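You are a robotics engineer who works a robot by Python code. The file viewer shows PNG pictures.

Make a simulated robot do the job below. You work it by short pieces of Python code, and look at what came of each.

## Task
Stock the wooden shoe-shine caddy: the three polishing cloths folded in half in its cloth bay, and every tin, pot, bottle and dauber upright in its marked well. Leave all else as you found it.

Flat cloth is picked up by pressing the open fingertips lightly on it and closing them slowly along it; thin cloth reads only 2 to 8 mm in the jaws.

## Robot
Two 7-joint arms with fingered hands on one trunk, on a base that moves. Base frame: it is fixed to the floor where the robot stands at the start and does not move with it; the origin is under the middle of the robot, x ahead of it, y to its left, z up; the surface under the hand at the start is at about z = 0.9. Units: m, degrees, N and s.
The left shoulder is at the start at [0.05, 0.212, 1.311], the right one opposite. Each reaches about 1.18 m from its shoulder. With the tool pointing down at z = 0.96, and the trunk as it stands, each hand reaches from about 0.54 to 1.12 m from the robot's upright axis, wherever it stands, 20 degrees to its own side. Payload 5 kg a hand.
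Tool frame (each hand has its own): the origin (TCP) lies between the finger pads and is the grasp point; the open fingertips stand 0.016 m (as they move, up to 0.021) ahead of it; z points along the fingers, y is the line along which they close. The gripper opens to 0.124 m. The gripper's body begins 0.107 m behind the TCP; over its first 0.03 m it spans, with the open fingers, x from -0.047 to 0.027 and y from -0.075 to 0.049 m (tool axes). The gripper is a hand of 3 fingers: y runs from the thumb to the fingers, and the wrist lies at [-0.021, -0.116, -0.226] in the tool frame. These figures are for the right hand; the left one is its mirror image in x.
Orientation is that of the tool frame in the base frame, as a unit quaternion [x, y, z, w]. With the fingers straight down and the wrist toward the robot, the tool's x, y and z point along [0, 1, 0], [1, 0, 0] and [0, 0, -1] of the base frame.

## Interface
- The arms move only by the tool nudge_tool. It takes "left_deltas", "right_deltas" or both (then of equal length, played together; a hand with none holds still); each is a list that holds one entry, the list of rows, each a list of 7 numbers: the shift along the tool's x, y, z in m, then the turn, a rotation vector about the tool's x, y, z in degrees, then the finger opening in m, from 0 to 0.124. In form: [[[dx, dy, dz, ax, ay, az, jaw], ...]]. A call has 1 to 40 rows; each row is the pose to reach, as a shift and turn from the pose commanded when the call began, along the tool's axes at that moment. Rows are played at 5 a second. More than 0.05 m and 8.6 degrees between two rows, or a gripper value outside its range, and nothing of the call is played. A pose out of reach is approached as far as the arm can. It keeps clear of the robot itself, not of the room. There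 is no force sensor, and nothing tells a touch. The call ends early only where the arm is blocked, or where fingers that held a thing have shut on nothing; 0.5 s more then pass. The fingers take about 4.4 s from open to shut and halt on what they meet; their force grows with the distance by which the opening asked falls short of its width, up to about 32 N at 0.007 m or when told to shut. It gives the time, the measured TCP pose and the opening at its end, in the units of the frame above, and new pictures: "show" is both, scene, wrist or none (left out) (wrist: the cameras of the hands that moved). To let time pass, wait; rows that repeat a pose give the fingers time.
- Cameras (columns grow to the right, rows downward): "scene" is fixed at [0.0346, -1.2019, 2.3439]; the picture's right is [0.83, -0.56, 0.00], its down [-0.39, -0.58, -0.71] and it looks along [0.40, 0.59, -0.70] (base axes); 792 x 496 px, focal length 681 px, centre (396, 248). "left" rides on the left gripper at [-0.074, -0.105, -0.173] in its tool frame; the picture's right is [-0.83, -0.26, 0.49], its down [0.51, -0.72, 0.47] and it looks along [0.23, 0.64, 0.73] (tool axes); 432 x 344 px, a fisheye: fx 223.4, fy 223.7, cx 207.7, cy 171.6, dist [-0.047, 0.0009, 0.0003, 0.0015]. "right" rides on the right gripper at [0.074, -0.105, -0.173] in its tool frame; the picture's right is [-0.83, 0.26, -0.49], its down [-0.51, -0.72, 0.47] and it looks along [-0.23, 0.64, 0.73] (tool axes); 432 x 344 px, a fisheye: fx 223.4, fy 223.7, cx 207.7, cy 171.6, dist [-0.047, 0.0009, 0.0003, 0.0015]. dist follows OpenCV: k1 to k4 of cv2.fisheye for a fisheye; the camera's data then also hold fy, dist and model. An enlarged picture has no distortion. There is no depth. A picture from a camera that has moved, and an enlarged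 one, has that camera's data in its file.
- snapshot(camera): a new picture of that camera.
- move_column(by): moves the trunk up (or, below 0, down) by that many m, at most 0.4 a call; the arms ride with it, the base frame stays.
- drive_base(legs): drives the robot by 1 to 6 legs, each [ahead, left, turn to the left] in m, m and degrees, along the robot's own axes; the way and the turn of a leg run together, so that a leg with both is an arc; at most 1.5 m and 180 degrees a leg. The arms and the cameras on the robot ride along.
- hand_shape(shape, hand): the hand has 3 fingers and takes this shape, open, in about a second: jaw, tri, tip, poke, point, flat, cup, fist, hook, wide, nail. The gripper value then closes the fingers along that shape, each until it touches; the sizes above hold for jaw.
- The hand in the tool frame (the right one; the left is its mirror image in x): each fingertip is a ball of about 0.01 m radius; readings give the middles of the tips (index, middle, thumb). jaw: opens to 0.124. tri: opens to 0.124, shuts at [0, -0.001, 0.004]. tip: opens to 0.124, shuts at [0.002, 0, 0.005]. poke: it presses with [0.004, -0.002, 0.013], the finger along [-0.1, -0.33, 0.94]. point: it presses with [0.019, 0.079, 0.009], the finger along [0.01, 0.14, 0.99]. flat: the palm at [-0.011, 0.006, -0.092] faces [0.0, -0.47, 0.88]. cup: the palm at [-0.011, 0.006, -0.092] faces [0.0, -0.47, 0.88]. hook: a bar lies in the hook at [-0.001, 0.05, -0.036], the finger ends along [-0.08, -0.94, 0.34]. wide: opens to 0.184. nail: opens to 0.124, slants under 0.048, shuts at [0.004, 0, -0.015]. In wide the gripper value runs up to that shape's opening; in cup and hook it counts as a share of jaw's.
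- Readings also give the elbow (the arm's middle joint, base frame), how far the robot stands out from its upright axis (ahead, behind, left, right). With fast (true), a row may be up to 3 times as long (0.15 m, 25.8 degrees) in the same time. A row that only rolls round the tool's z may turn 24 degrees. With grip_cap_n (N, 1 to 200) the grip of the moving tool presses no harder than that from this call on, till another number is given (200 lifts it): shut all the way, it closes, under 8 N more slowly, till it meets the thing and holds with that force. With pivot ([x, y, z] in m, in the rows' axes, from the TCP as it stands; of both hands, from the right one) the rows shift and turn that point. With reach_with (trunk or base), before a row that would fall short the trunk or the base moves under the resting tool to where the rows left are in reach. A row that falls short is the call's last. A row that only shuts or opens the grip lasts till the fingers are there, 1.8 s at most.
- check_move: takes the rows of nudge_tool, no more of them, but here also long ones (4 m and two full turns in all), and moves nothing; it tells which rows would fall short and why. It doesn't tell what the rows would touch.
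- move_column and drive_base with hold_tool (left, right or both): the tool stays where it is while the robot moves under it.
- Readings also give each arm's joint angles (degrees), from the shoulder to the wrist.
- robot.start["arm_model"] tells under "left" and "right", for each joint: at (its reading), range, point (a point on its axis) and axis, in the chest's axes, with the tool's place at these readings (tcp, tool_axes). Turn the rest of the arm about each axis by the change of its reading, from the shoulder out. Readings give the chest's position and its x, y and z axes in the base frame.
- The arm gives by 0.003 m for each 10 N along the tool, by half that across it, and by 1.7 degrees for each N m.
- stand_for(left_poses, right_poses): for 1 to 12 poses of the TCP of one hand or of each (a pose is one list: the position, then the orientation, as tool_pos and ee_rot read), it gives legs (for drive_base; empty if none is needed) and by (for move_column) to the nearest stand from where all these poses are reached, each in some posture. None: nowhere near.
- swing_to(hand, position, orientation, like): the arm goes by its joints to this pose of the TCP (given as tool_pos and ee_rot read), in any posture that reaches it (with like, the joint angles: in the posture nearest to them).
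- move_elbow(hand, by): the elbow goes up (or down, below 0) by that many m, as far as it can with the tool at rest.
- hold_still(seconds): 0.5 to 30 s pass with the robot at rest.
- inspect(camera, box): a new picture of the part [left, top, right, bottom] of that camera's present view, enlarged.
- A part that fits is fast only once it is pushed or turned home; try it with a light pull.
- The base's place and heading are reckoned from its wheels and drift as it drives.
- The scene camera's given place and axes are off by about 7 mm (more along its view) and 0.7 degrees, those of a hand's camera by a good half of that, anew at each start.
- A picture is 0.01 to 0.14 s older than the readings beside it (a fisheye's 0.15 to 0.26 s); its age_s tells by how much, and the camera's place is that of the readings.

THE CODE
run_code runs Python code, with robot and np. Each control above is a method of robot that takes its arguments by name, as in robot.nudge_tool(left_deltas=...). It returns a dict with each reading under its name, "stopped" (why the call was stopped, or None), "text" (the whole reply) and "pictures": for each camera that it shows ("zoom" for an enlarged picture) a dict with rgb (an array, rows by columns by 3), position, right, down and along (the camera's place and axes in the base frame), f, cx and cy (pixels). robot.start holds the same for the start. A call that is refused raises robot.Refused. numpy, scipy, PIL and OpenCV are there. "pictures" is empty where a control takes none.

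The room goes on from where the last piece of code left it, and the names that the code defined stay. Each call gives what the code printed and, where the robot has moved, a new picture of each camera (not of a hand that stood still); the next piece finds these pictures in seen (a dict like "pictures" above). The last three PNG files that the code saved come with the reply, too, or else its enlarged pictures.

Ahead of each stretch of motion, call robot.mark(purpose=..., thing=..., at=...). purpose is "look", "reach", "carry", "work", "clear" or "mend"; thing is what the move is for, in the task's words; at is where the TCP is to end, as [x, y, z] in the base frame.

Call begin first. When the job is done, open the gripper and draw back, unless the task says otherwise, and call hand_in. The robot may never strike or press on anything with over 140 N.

Request:
begin()

```text
The code runs in /workdir/runs/start0.
time_s: 0.0
left_tool_pos: [0.7675, 0.315, 1.1007]
left_ee_rot: [0.708, 0.706, -0.001, 0.001]
left_width: 0.1236
left_shape: jaw
left_fingertips: [[-0.0086, 0.0706, 0.0042], [0.016, 0.0712, 0.0048], [-0.0005, -0.0725, 0.0019]]
left_joint angles: [60.3, 10.8, 6.4, 105.5, 11.3, -109.8, -3.3]
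left_elbow: [0.3809, 0.305, 0.9761]
right_tool_pos: [0.7311, -0.2958, 1.1516]
right_ee_rot: [0.706, 0.708, 0.002, 0.001]
right_width: 0.1236
right_shape: jaw
right_fingertips: [[0.0093, 0.0708, 0.0041], [-0.0158, 0.0726, 0.005], [0.0002, -0.0723, 0.0021]]
right_joint angles: [80.3, 55.0, -43.1, 111.5, -124.9, 88.9, -138.4]
right_elbow: [0.319, -0.5891, 1.1879]
trunk travel left (down, up): [-0.498, 0.066]
robot x, y, heading: [0.0021, 0.0023, -0.1]
stands out: [0.86, 0.26, 0.41, 0.69]
chest position: [0.0316, 0.0001, 1.3173]
chest axes: [[0.9405, 0.0, -0.3398], [0.0, 1.0, 0.0], [0.3398, 0.0, 0.9405]]
at 0 s; pictures: scene, right, left
```

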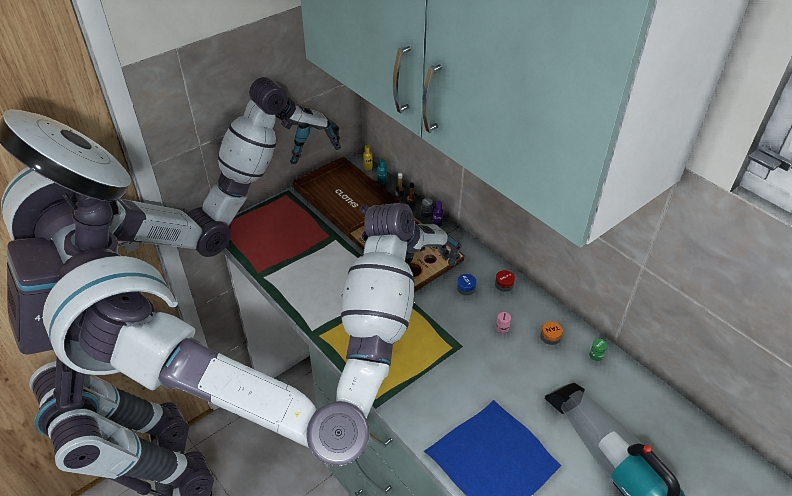

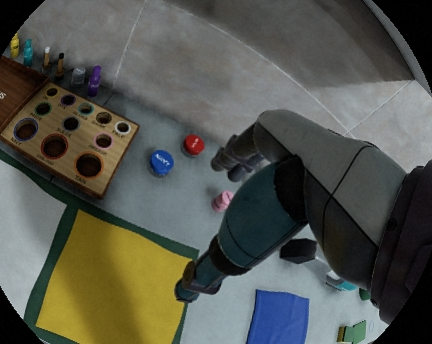

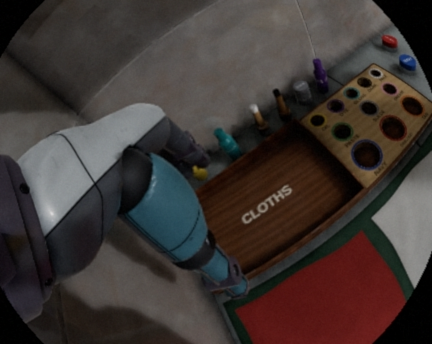

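```python
import numpy as np, cv2
from PIL import Image
print(robot.start.keys())
print(robot.start['arm_model'])
for k,p in robot.start['pictures'].items():
    print(k,{a:b for a,b in p.items() if a!='rgb'})
z1=robot.inspect(camera='scene',box=[280,130,480,300])
z2=robot.inspect(camera='scene',box=[430,240,630,380])
z3=robot.inspect(camera='right',box=[0,20,160,210])
print(z3['text'])
print({a:b for a,b in z3['pictures']['zoom'].items() if a!='rgb'}, z3['pictures']['zoom']['rgb'].shape)
```

```text
dict_keys(['stopped', 'text', 'time_s', 'left_tool_pos', 'left_ee_rot', 'left_width', 'left_shape', 'left_fingertips', 'left_joint angles', 'left_elbow', 'right_tool_pos', 'right_ee_rot', 'right_width', 'right_shape', 'right_fingertips', 'right_joint angles', 'right_elbow', 'trunk travel left (down, up)', 'robot x, y, heading', 'stands out', 'chest position', 'chest axes', 'pictures', 'arm_model'])
{'left': {'at': [60.26, 10.81, 6.38, 105.5, 11.25, -109.81, -3.3], 'range': [[-66.0, 170.0], [-23.0, 147.0], [-147.0, 147.0], [2.0, 144.0], [-164.0, 164.0], [-115.0, 115.0], [-172.0, 172.0]], 'point': [[0.02, 0.1279, 0.0], [0.02, 0.2117, 0.0], [0.1424, 0.2386, -0.0699], [0.4451, 0.3053, -0.2018], [0.5116, 0.3207, -0.0729], [0.5806, 0.3372, 0.2189], [0.6266, 0.337, 0.1888]], 'axis': [[0.0, -1.0, 0.0], [0.4961, 0.0, 0.8683], [-0.8529, -0.1875, 0.4873], [0.2169, -0.9762, 0.0041], [-0.2297, -0.0551, -0.9717], [0.0276, -0.9984, 0.0501], [-0.8374, 0.0042, 0.5465]], 'slides': [False, False, False, False, False, False, False], 'tcp': [0.766, 0.3148, 0.0462], 'tool_axes': [[0.0039, 1.0, -0.0018], [0.9404, -0.003, 0.3399], [0.3399, -0.003, -0.9405]]}, 'right': {'at': [80.29, 54.98, -43.13, 111.52, -124.91, 88.87, -138.4], 'range': [[-66.0, 170.0], [-23.0, 147.0], [-147.0, 147.0], [2.0, 144.0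], [-164.0, 164.0], [-115.0, 115.0], [-172.0, 172.0]], 'point': [[0.02, -0.128, 0.0], [0.02, -0.2117, 0.0], [0.1012, -0.3293, -0.0139], [0.3148, -0.5894, -0.0238], [0.402, -0.5176, 0.0683], [0.5283, -0.3178, 0.2536], [0.5744, -0.3176, 0.2237]], 'axis': [[0.0, -1.0, 0.0], [-0.1686, 0.0, -0.9857], [0.5657, -0.8189, -0.0967], [-0.4738, -0.4188, 0.7746], [0.4204, 0.6654, 0.6169], [-0.3633, 0.7464, -0.5575], [0.8395, 0.0029, -0.5433]], 'slides': [False, False, False, False, False, False, False], 'tcp': [0.7144, -0.2958, 0.0816], 'tool_axes': [[-0.0035, 1.0, -0.0001], [0.9391, 0.0033, 0.3435], [0.3435, 0.0011, -0.9391]]}}
scene {'position': array([ 0.0346, -1.2019,  2.3439]), 'right': array([ 0.8282, -0.5605,  0.    ]), 'down': array([-0.3946, -0.583 , -0.7102]), 'along': array([ 0.3981,  0.5882, -0.704 ]), 'f': 681.4, 'cx': 396.0, 'cy': 248.0, 'age_s': 0.136}
right {'position': array([ 0.6253, -0.2228,  1.3242]), 'right': array([ 0.2626, -0.8297,  0.4926]), 'down': array([-0.7175, -0.5093, -0.4752]), 'along': array([ 0.6451, -0.2287, -0.729 ]), 'f': 223.4, 'cx': 207.7, 'cy': 171.6, 'fy': 223.7, 'dist': array([-0.047 ,  0.0009,  0.0003,  0.0015]), 'model': 'fisheye', 'age_s': 0.188}
left {'position': array([0.6627, 0.2423, 1.2739]), 'right': array([-0.2637, -0.8309, -0.4899]), 'down': array([-0.72  ,  0.5075, -0.4733]), 'along': array([ 0.642 ,  0.2279, -0.732 ]), 'f': 223.4, 'cx': 207.7, 'cy': 171.6, 'fy': 223.7, 'dist': array([-0.047 ,  0.0009,  0.0003,  0.0015]), 'model': 'fisheye', 'age_s': 0.215}
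0.80 times; it has an f, cx and cy of its own
{'position': array([ 0.6253, -0.2228,  1.3242]), 'right': array([ 0.2626, -0.8297,  0.4926]), 'down': array([-0.7175, -0.5093, -0.4752]), 'along': array([ 0.6451, -0.2287, -0.729 ]), 'f': 178.5, 'cx': 382.7, 'cy': 382.7, 'age_s': 0.188} (432, 432, 3)
at 0 s; pictures: 002_zoom.png, 003_zoom.png, 004_zoom.png
```

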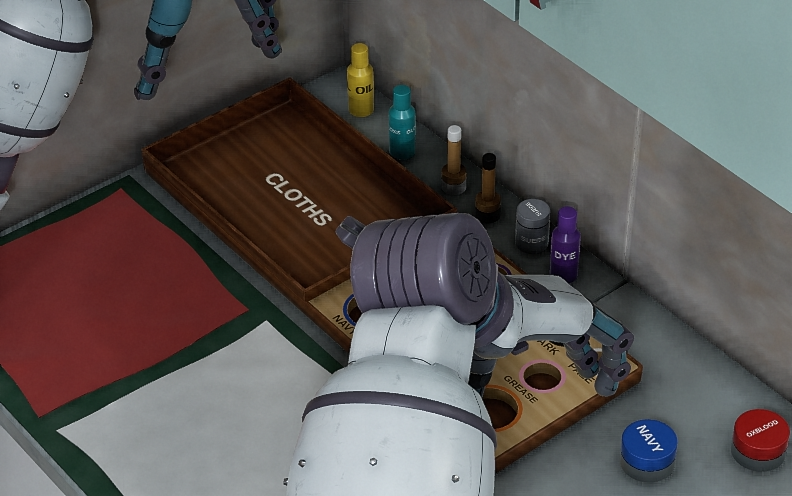

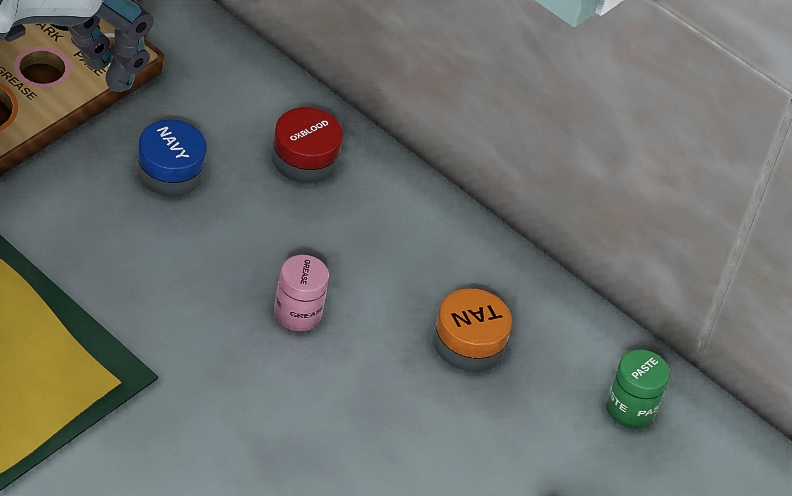

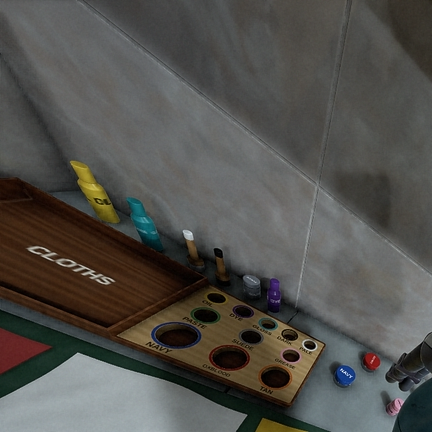

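```python
z3=robot.inspect(camera='right',box=[0,80,145,205])
z4=robot.inspect(camera='left',box=[295,60,432,195])
z5=robot.inspect(camera='right',box=[25,80,85,140])
for z in (z3,z4,z5): print(z['text'], z['pictures']['zoom']['rgb'].shape)
```

```text
1.41 times; it has an f, cx and cy of its own (432, 432, 3)
0.83 times; it has an f, cx and cy of its own (432, 432, 3)
3.07 times; it has an f, cx and cy of its own (432, 432, 3)
at 0 s; pictures: 005_zoom.png, 006_zoom.png, 007_zoom.png
```

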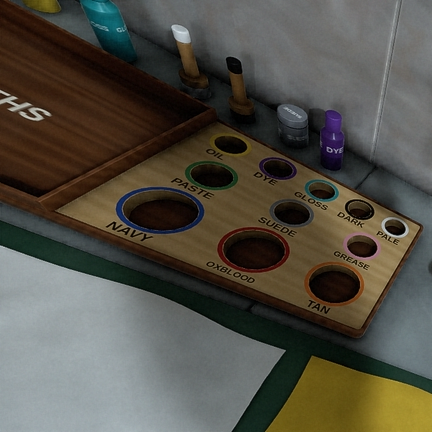

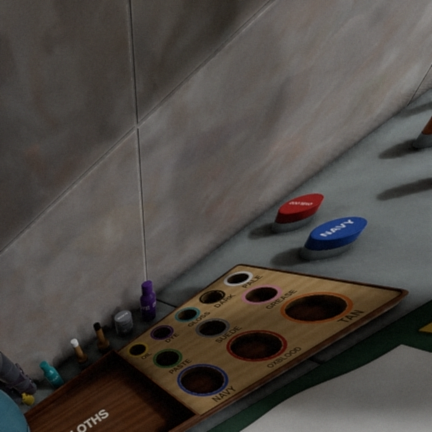

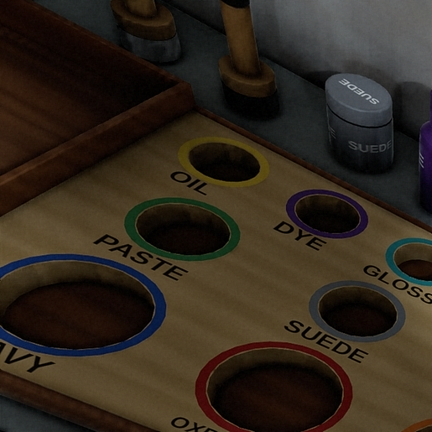

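```python
from scipy.spatial.transform import Rotation as Rot
def ray(p,u,v):
    if p.get('model')=='fisheye':
        K=np.array([[p['f'],0,p['cx']],[0,p['fy'],p['cy']],[0,0,1.]])
        xy=cv2.fisheye.undistortPoints(np.array([[[u,v]]],float),K,np.array(p['dist'],float))[0,0]
    else: xy=((u-p['cx'])/p['f'],(v-p['cy'])/p['f'])
    d=xy[0]*np.array(p['right'])+xy[1]*np.array(p['down'])+np.array(p['along'])
    return np.array(p['position'],float),d/np.linalg.norm(d)
def onz(p,u,v,z):
    o,d=ray(p,u,v); return o+d*(z-o[2])/d[2]
def proj(p,X):
    X=np.atleast_2d(np.array(X,float))-np.array(p['position'])
    c=np.stack([X@p['right'],X@p['down'],X@p['along']],1)
    if p.get('model')=='fisheye':
        r=np.hypot(c[:,0],c[:,1]); th=np.arctan2(r,c[:,2]); k=p['dist']
        td=th*(1+k[0]*th**2+k[1]*th**4+k[2]*th**6+k[3]*th**8)
        s=td/np.maximum(r,1e-9)
        return np.stack([p['f']*c[:,0]*s+p['cx'],p['fy']*c[:,1]*s+p['cy']],1)
    return np.stack([p['f']*c[:,0]/c[:,2]+p['cx'],p['f']*c[:,1]/c[:,2]+p['cy']],1)
def tri(*obs):
    A=np.zeros((3,3));b=np.zeros(3);rs=[]
    for p,u,v in obs:
        o,d=ray(p,u,v);M=np.eye(3)-np.outer(d,d);A+=M;b+=M@o;rs.append((o,M))
    X=np.linalg.solve(A,b)
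    return X.round(4),[round(float(np.linalg.norm(M@(X-o))),4) for o,M in rs]
def zoom(cam,box): return robot.inspect(camera=cam,box=[int(b) for b in box])['pictures']['zoom']
S0=robot.start['pictures']
za=zoom('scene',[210,170,480,420]); zb=zoom('scene',[400,350,700,496]); zc=zoom('right',[10,170,230,344])
for z in (za,zb,zc): print({a:b for a,b in z.items() if a!='rgb'},z['rgb'].shape)
```

```text
{'position': array([ 0.0346, -1.2019,  2.3439]), 'right': array([ 0.8282, -0.5605,  0.    ]), 'down': array([-0.3946, -0.583 , -0.7102]), 'along': array([ 0.3981,  0.5882, -0.704 ]), 'f': 1351.8, 'cx': 497.2, 'cy': 154.8, 'age_s': 0.136} (496, 792, 3)
{'position': array([ 0.0346, -1.2019,  2.3439]), 'right': array([ 0.8282, -0.5605,  0.    ]), 'down': array([-0.3946, -0.583 , -0.7102]), 'along': array([ 0.3981,  0.5882, -0.704 ]), 'f': 1798.8, 'cx': -10.6, 'cy': -158.7, 'age_s': 0.136} (496, 792, 3)
{'position': array([ 0.6253, -0.2228,  1.3242]), 'right': array([ 0.2626, -0.8297,  0.4926]), 'down': array([-0.7175, -0.5093, -0.4752]), 'along': array([ 0.6451, -0.2287, -0.729 ]), 'f': 189.7, 'cx': 406.7, 'cy': 24.9, 'age_s': 0.188} (432, 432, 3)
at 0 s; pictures: 008_zoom.png, 009_zoom.png, 010_zoom.png
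```

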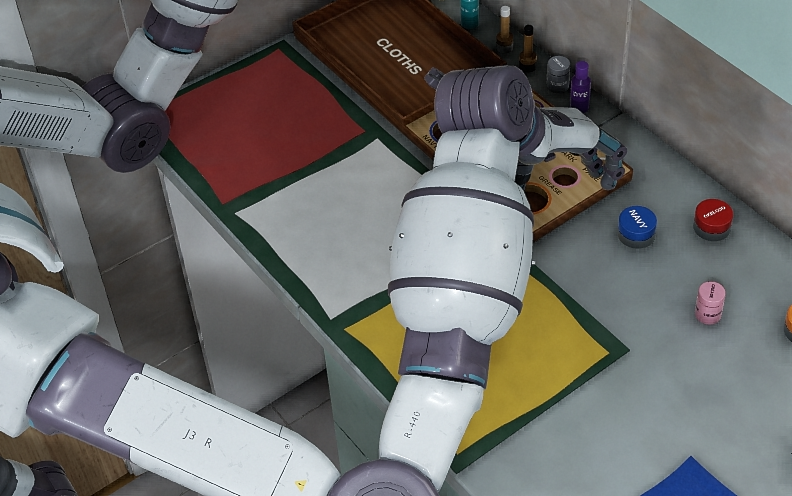

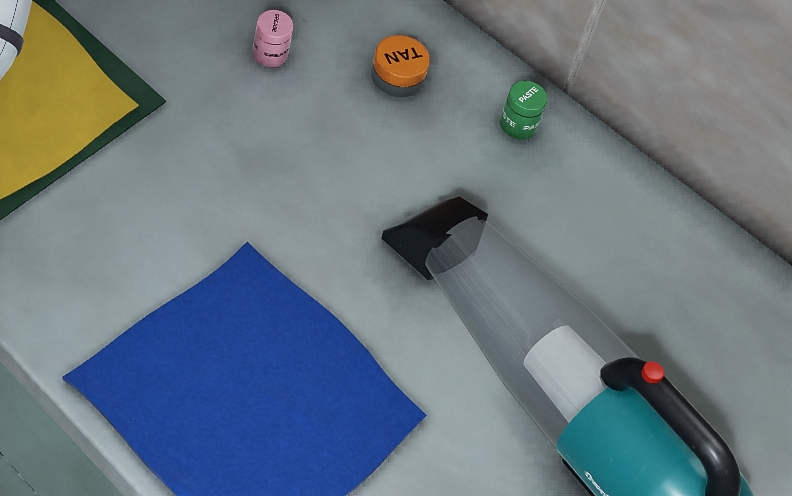

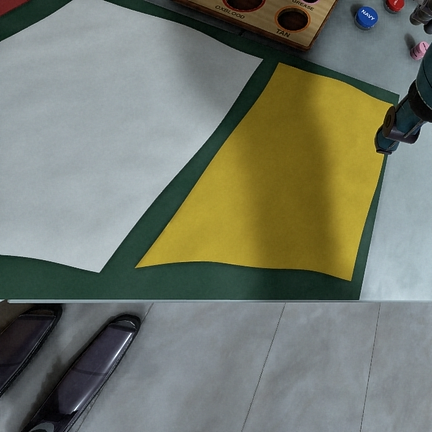

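```python
def ortho(p,x0,x1,y0,y1,z,res=0.001,grid=0.05):
    # image: up = +x, left = +y
    xs=np.arange(x1,x0,-res); ys=np.arange(y1,y0,-res)
    Y,X=np.meshgrid(ys,xs)
    P=np.stack([X.ravel(),Y.ravel(),np.full(X.size,z)],1)
    uv=proj(p,P).astype(np.float32)
    im=cv2.remap(np.ascontiguousarray(p['rgb']),uv[:,0].reshape(X.shape),uv[:,1].reshape(X.shape),cv2.INTER_CUBIC)
    if grid:
        ov=im.copy()
        for x in np.arange(np.ceil(x0/grid)*grid,x1,grid):
            r=int(round((x1-x)/res)); cv2.line(ov,(0,r),(im.shape[1],r),(255,255,255),1)
        for y in np.arange(np.ceil(y0/grid)*grid,y1,grid):
            c=int(round((y1-y)/res)); cv2.line(ov,(c,0),(c,im.shape[0]),(255,255,255),1)
        im=cv2.addWeighted(ov,0.3,im,0.7,0)
        for x in np.arange(np.ceil(x0/grid)*grid,x1,grid):
            r=int(round((x1-x)/res)); cv2.putText(im,'%.2f'%x,(0,r-2),0,0.35,(255,255,0),1)
        for y in np.arange(np.ceil(y0/grid)*grid,y1,grid):
            c=int(round((y1-y)/res)); cv2.putText(im,'%.2f'%y,(c+1,10),0,0.35,(255,255,0),1)
    return im
def save(im,n): Image.fromarray(im).save(n)
for k in ('scene','right','left'):
    save(ortho(S0[k],0.4,1.2,-0.7,0.7,0.9,0.001,0.1),f'o_{k}.png')
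```

```text
at 0 s; pictures: o_scene.png, o_right.png, o_left.png
```

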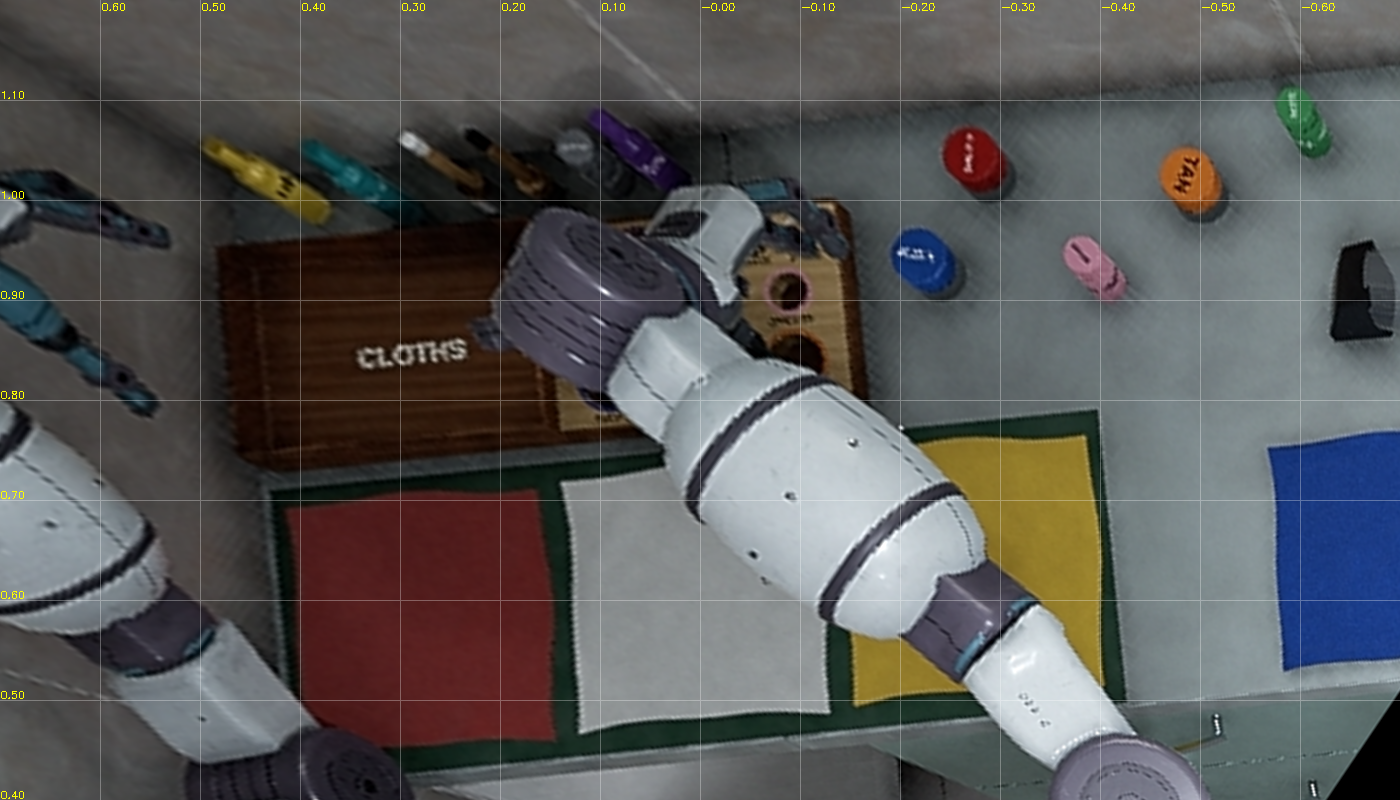

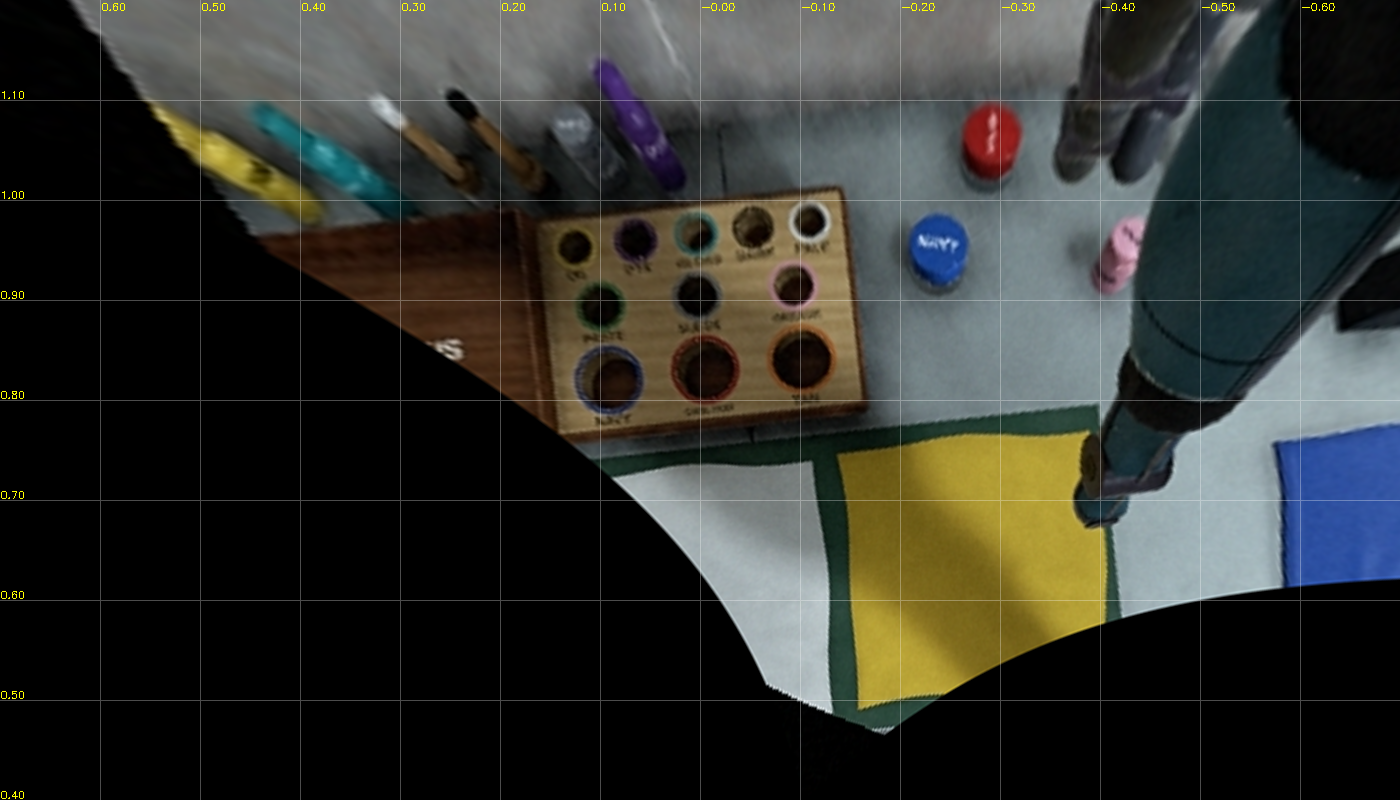

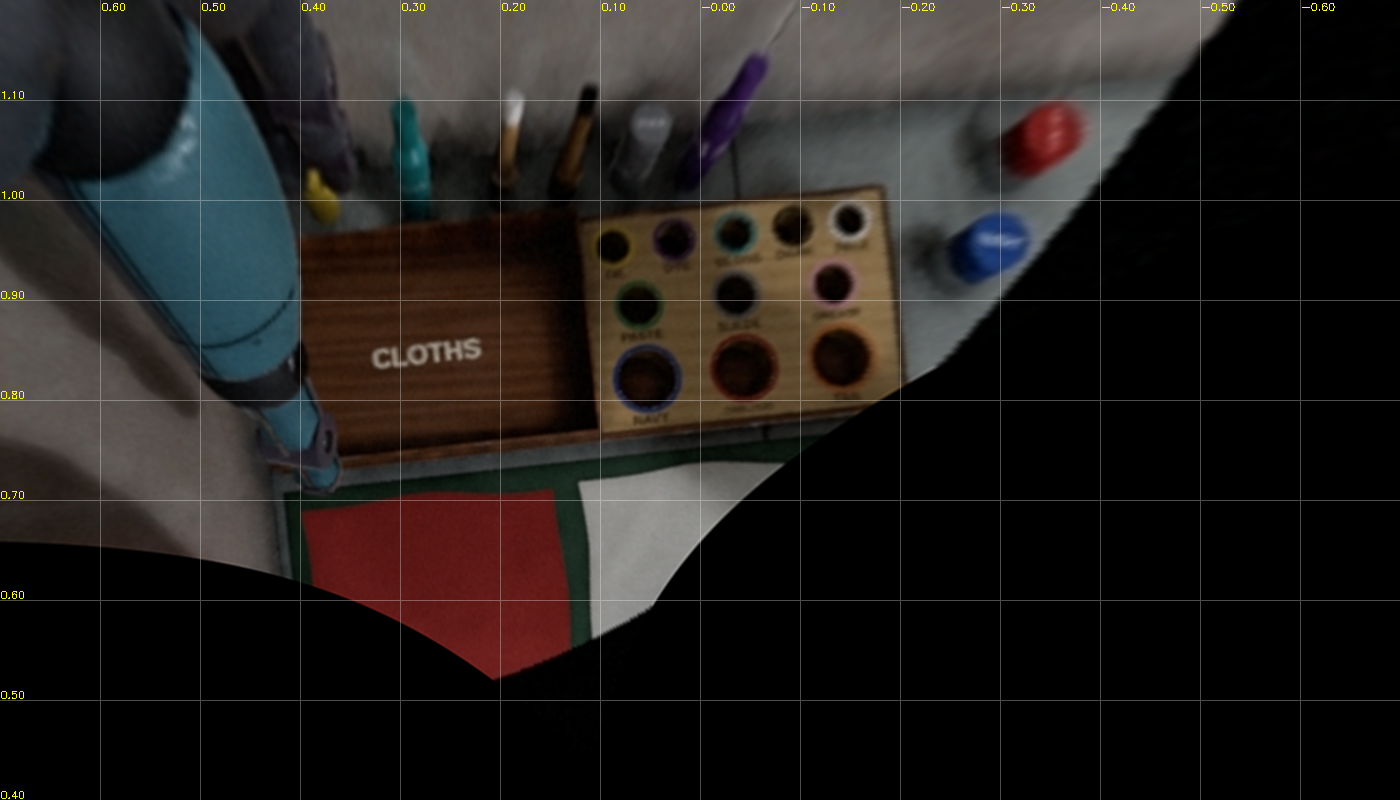

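```python
import os,glob
def curcam(cam):
    return robot.snapshot(camera=cam)['pictures'][cam]
def zoomat(cam,pts,p=None,margin=3):
    if p is None: p=curcam(cam)
    uv=proj(p,pts); H,W=p['rgb'].shape[:2]
    l,t=np.maximum(np.floor(uv.min(0)-margin),0); r,b=np.minimum(np.ceil(uv.max(0)+margin),[W,H])
    return zoom(cam,[l,t,r,b])
def boxpts(x0,x1,y0,y1,z0,z1=None):
    return np.array([[x,y,z] for x in (x0,x1) for y in (y0,y1) for z in (z0,z0 if z1 is None else z1)])
def mosaic(cam,x0,x1,y0,y1,z,res,nx,ny,p=None):
    if p is None: p=curcam(cam)
    tiles=[]
    for i in range(nx):
        for j in range(ny):
            a0,a1=x0+(x1-x0)*i/nx,x0+(x1-x0)*(i+1)/nx; b0,b1=y0+(y1-y0)*j/ny,y0+(y1-y0)*(j+1)/ny
            try: tiles.append(zoomat(cam,boxpts(a0,a1,b0,b1,z),p))
            except Exception as e: print('tile',i,j,e)
    return tiles
def ortho_t(tiles,x0,x1,y0,y1,z,res,grid=0):
    out=None
    for t in sorted(tiles,key=lambda t:t['f']):
        im=ortho(t,x0,x1,y0,y1,z,res,0)
        m=dict(t); m['rgb']=np.full_like(t['rgb'],255); mk=ortho(m,x0,x1,y0,y1,z,res,0)[...,0]>254
        mk=cv2.erode(mk.astype(np.uint8),np.ones((3,3),np.uint8))>0
        if out is None: out=np.zeros_like(im)
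        out[mk]=im[mk]
    if grid:
        ov=out.copy()
        for x in np.arange(np.ceil(x0/grid)*grid,x1,grid):
            r=int(round((x1-x)/res)); cv2.line(ov,(0,r),(im.shape[1],r),(255,255,255),1)
        for y in np.arange(np.ceil(y0/grid)*grid,y1,grid):
            c=int(round((y1-y)/res)); cv2.line(ov,(c,0),(c,im.shape[0]),(255,255,255),1)
        out=cv2.addWeighted(ov,0.25,out,0.75,0)
        for x in np.arange(np.ceil(x0/grid)*grid,x1,grid):
            r=int(round((x1-x)/res)); cv2.putText(out,'%.2f'%x,(0,r-2),0,0.35,(255,255,0),1)
        for y in np.arange(np.ceil(y0/grid)*grid,y1,grid):
            c=int(round((y1-y)/res)); cv2.putText(out,'%.2f'%y,(c+1,10),0,0.35,(255,255,0),1)
    return out
def gam(im,g=0.6): return (255*(im/255.)**g).astype(np.uint8)
TR0=mosaic('right',0.74,1.0,-0.17,0.16,0.93,0,2,3,S0['right'])
TL0=mosaic('left',0.74,1.0,-0.17,0.16,0.93,0,2,3,S0['left'])
TS0=mosaic('scene',0.74,1.0,-0.17,0.16,0.93,0,1,1,S0['scene'])
for n,T in (('r',TR0),('l',TL0),('s',TS0)):
    save(gam(ortho_t(T,0.72,1.02,-0.2,0.2,0.93,0.0004,0.05)),f'w_{n}.png')
```

```text
at 0 s; pictures: w_r.png, w_l.png, w_s.png
```

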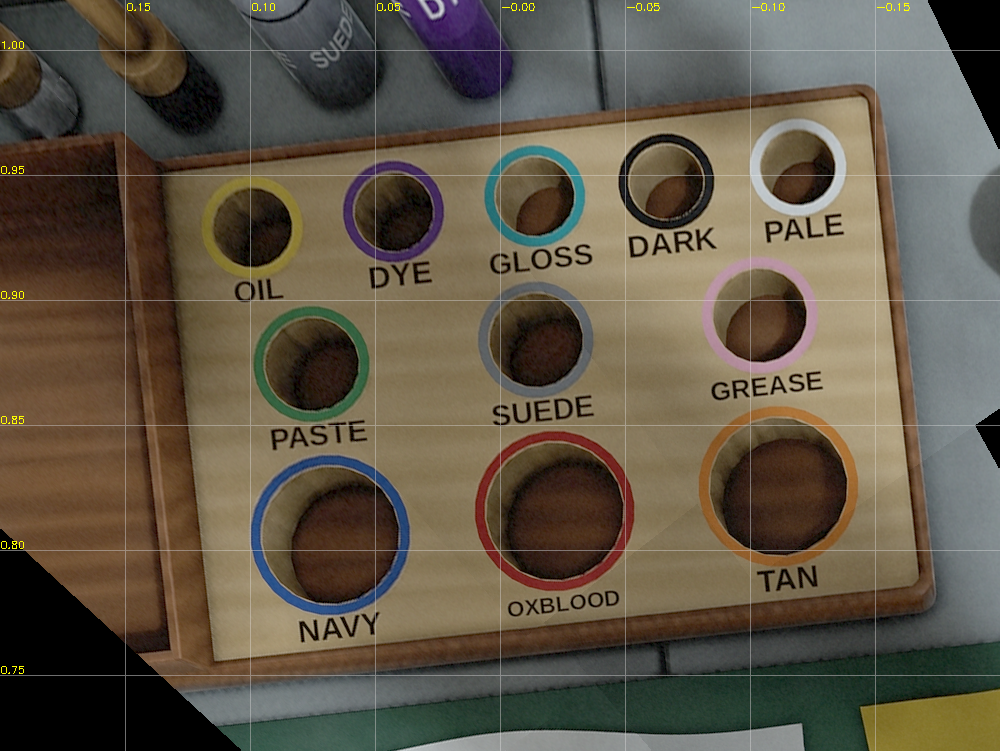

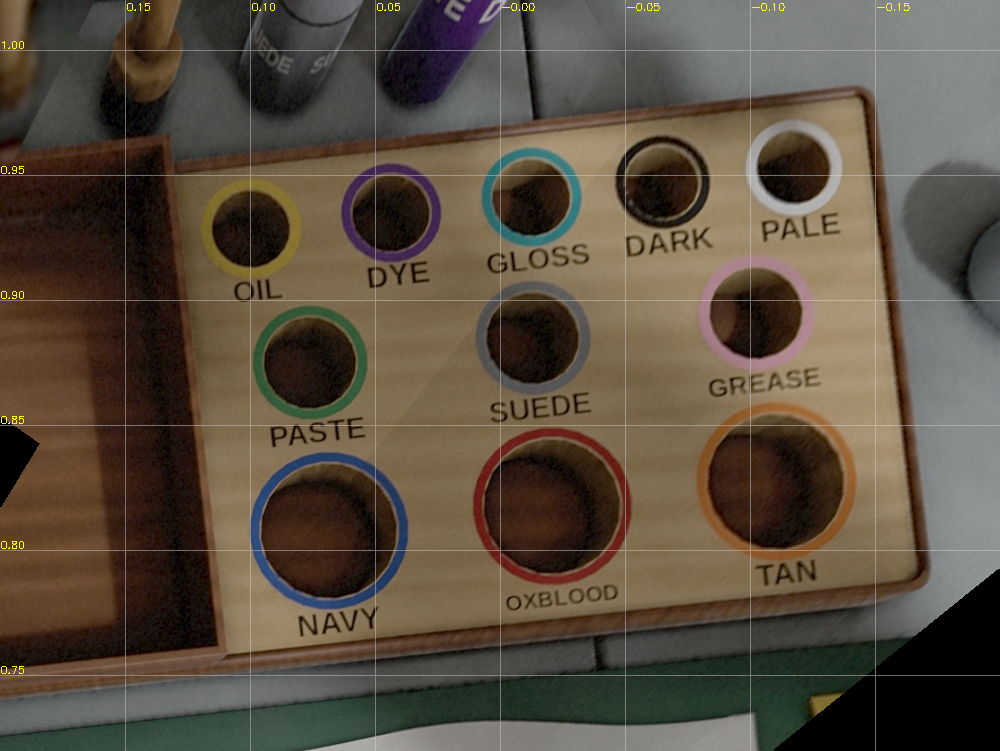

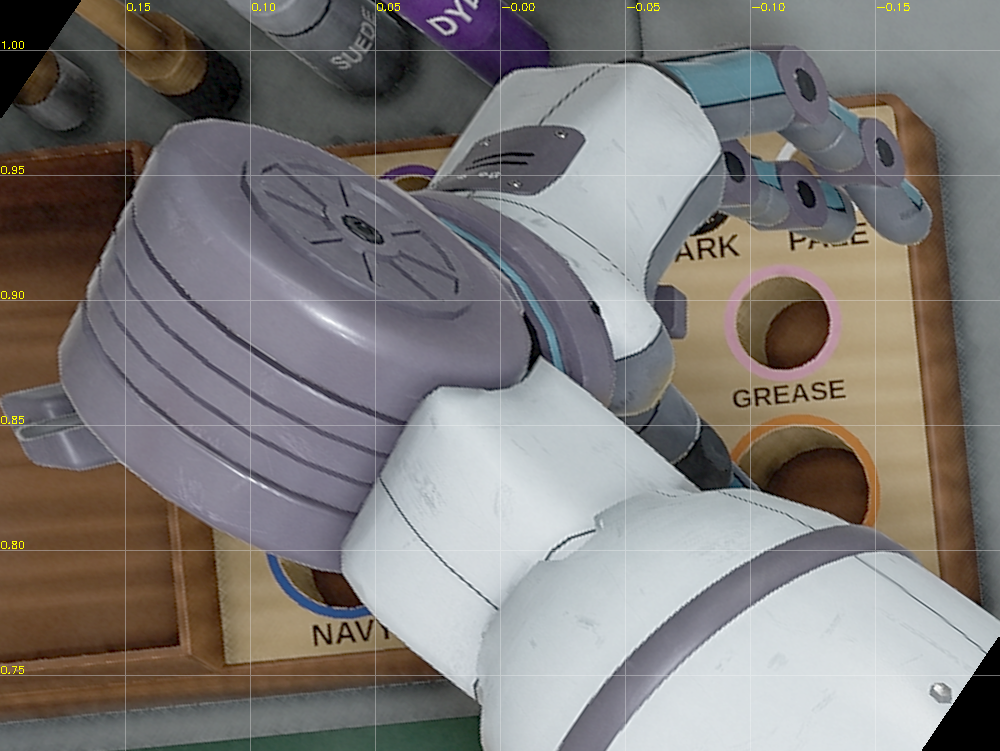

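```python
TS1=mosaic('scene',0.42,1.12,-0.7,0.5,0.9,0,3,5,S0['scene'])
TR1=mosaic('right',0.48,0.8,-0.42,0.12,0.9,0,2,3,S0['right'])
TL1=mosaic('left',0.5,1.06,-0.1,0.45,0.9,0,3,3,S0['left'])
save(gam(ortho_t(TS1,0.42,1.12,-0.45,0.55,0.9,0.0007,0.05),0.7),'c_s.png')
save(gam(ortho_t(TR1+TR0,0.42,1.12,-0.45,0.55,0.9,0.0007,0.05),0.7),'c_r.png')
save(gam(ortho_t(TL1+TL0,0.42,1.12,-0.45,0.55,0.9,0.0007,0.05),0.6),'c_l.png')
```

```text
at 0 s; pictures: c_s.png, c_r.png, c_l.png
```

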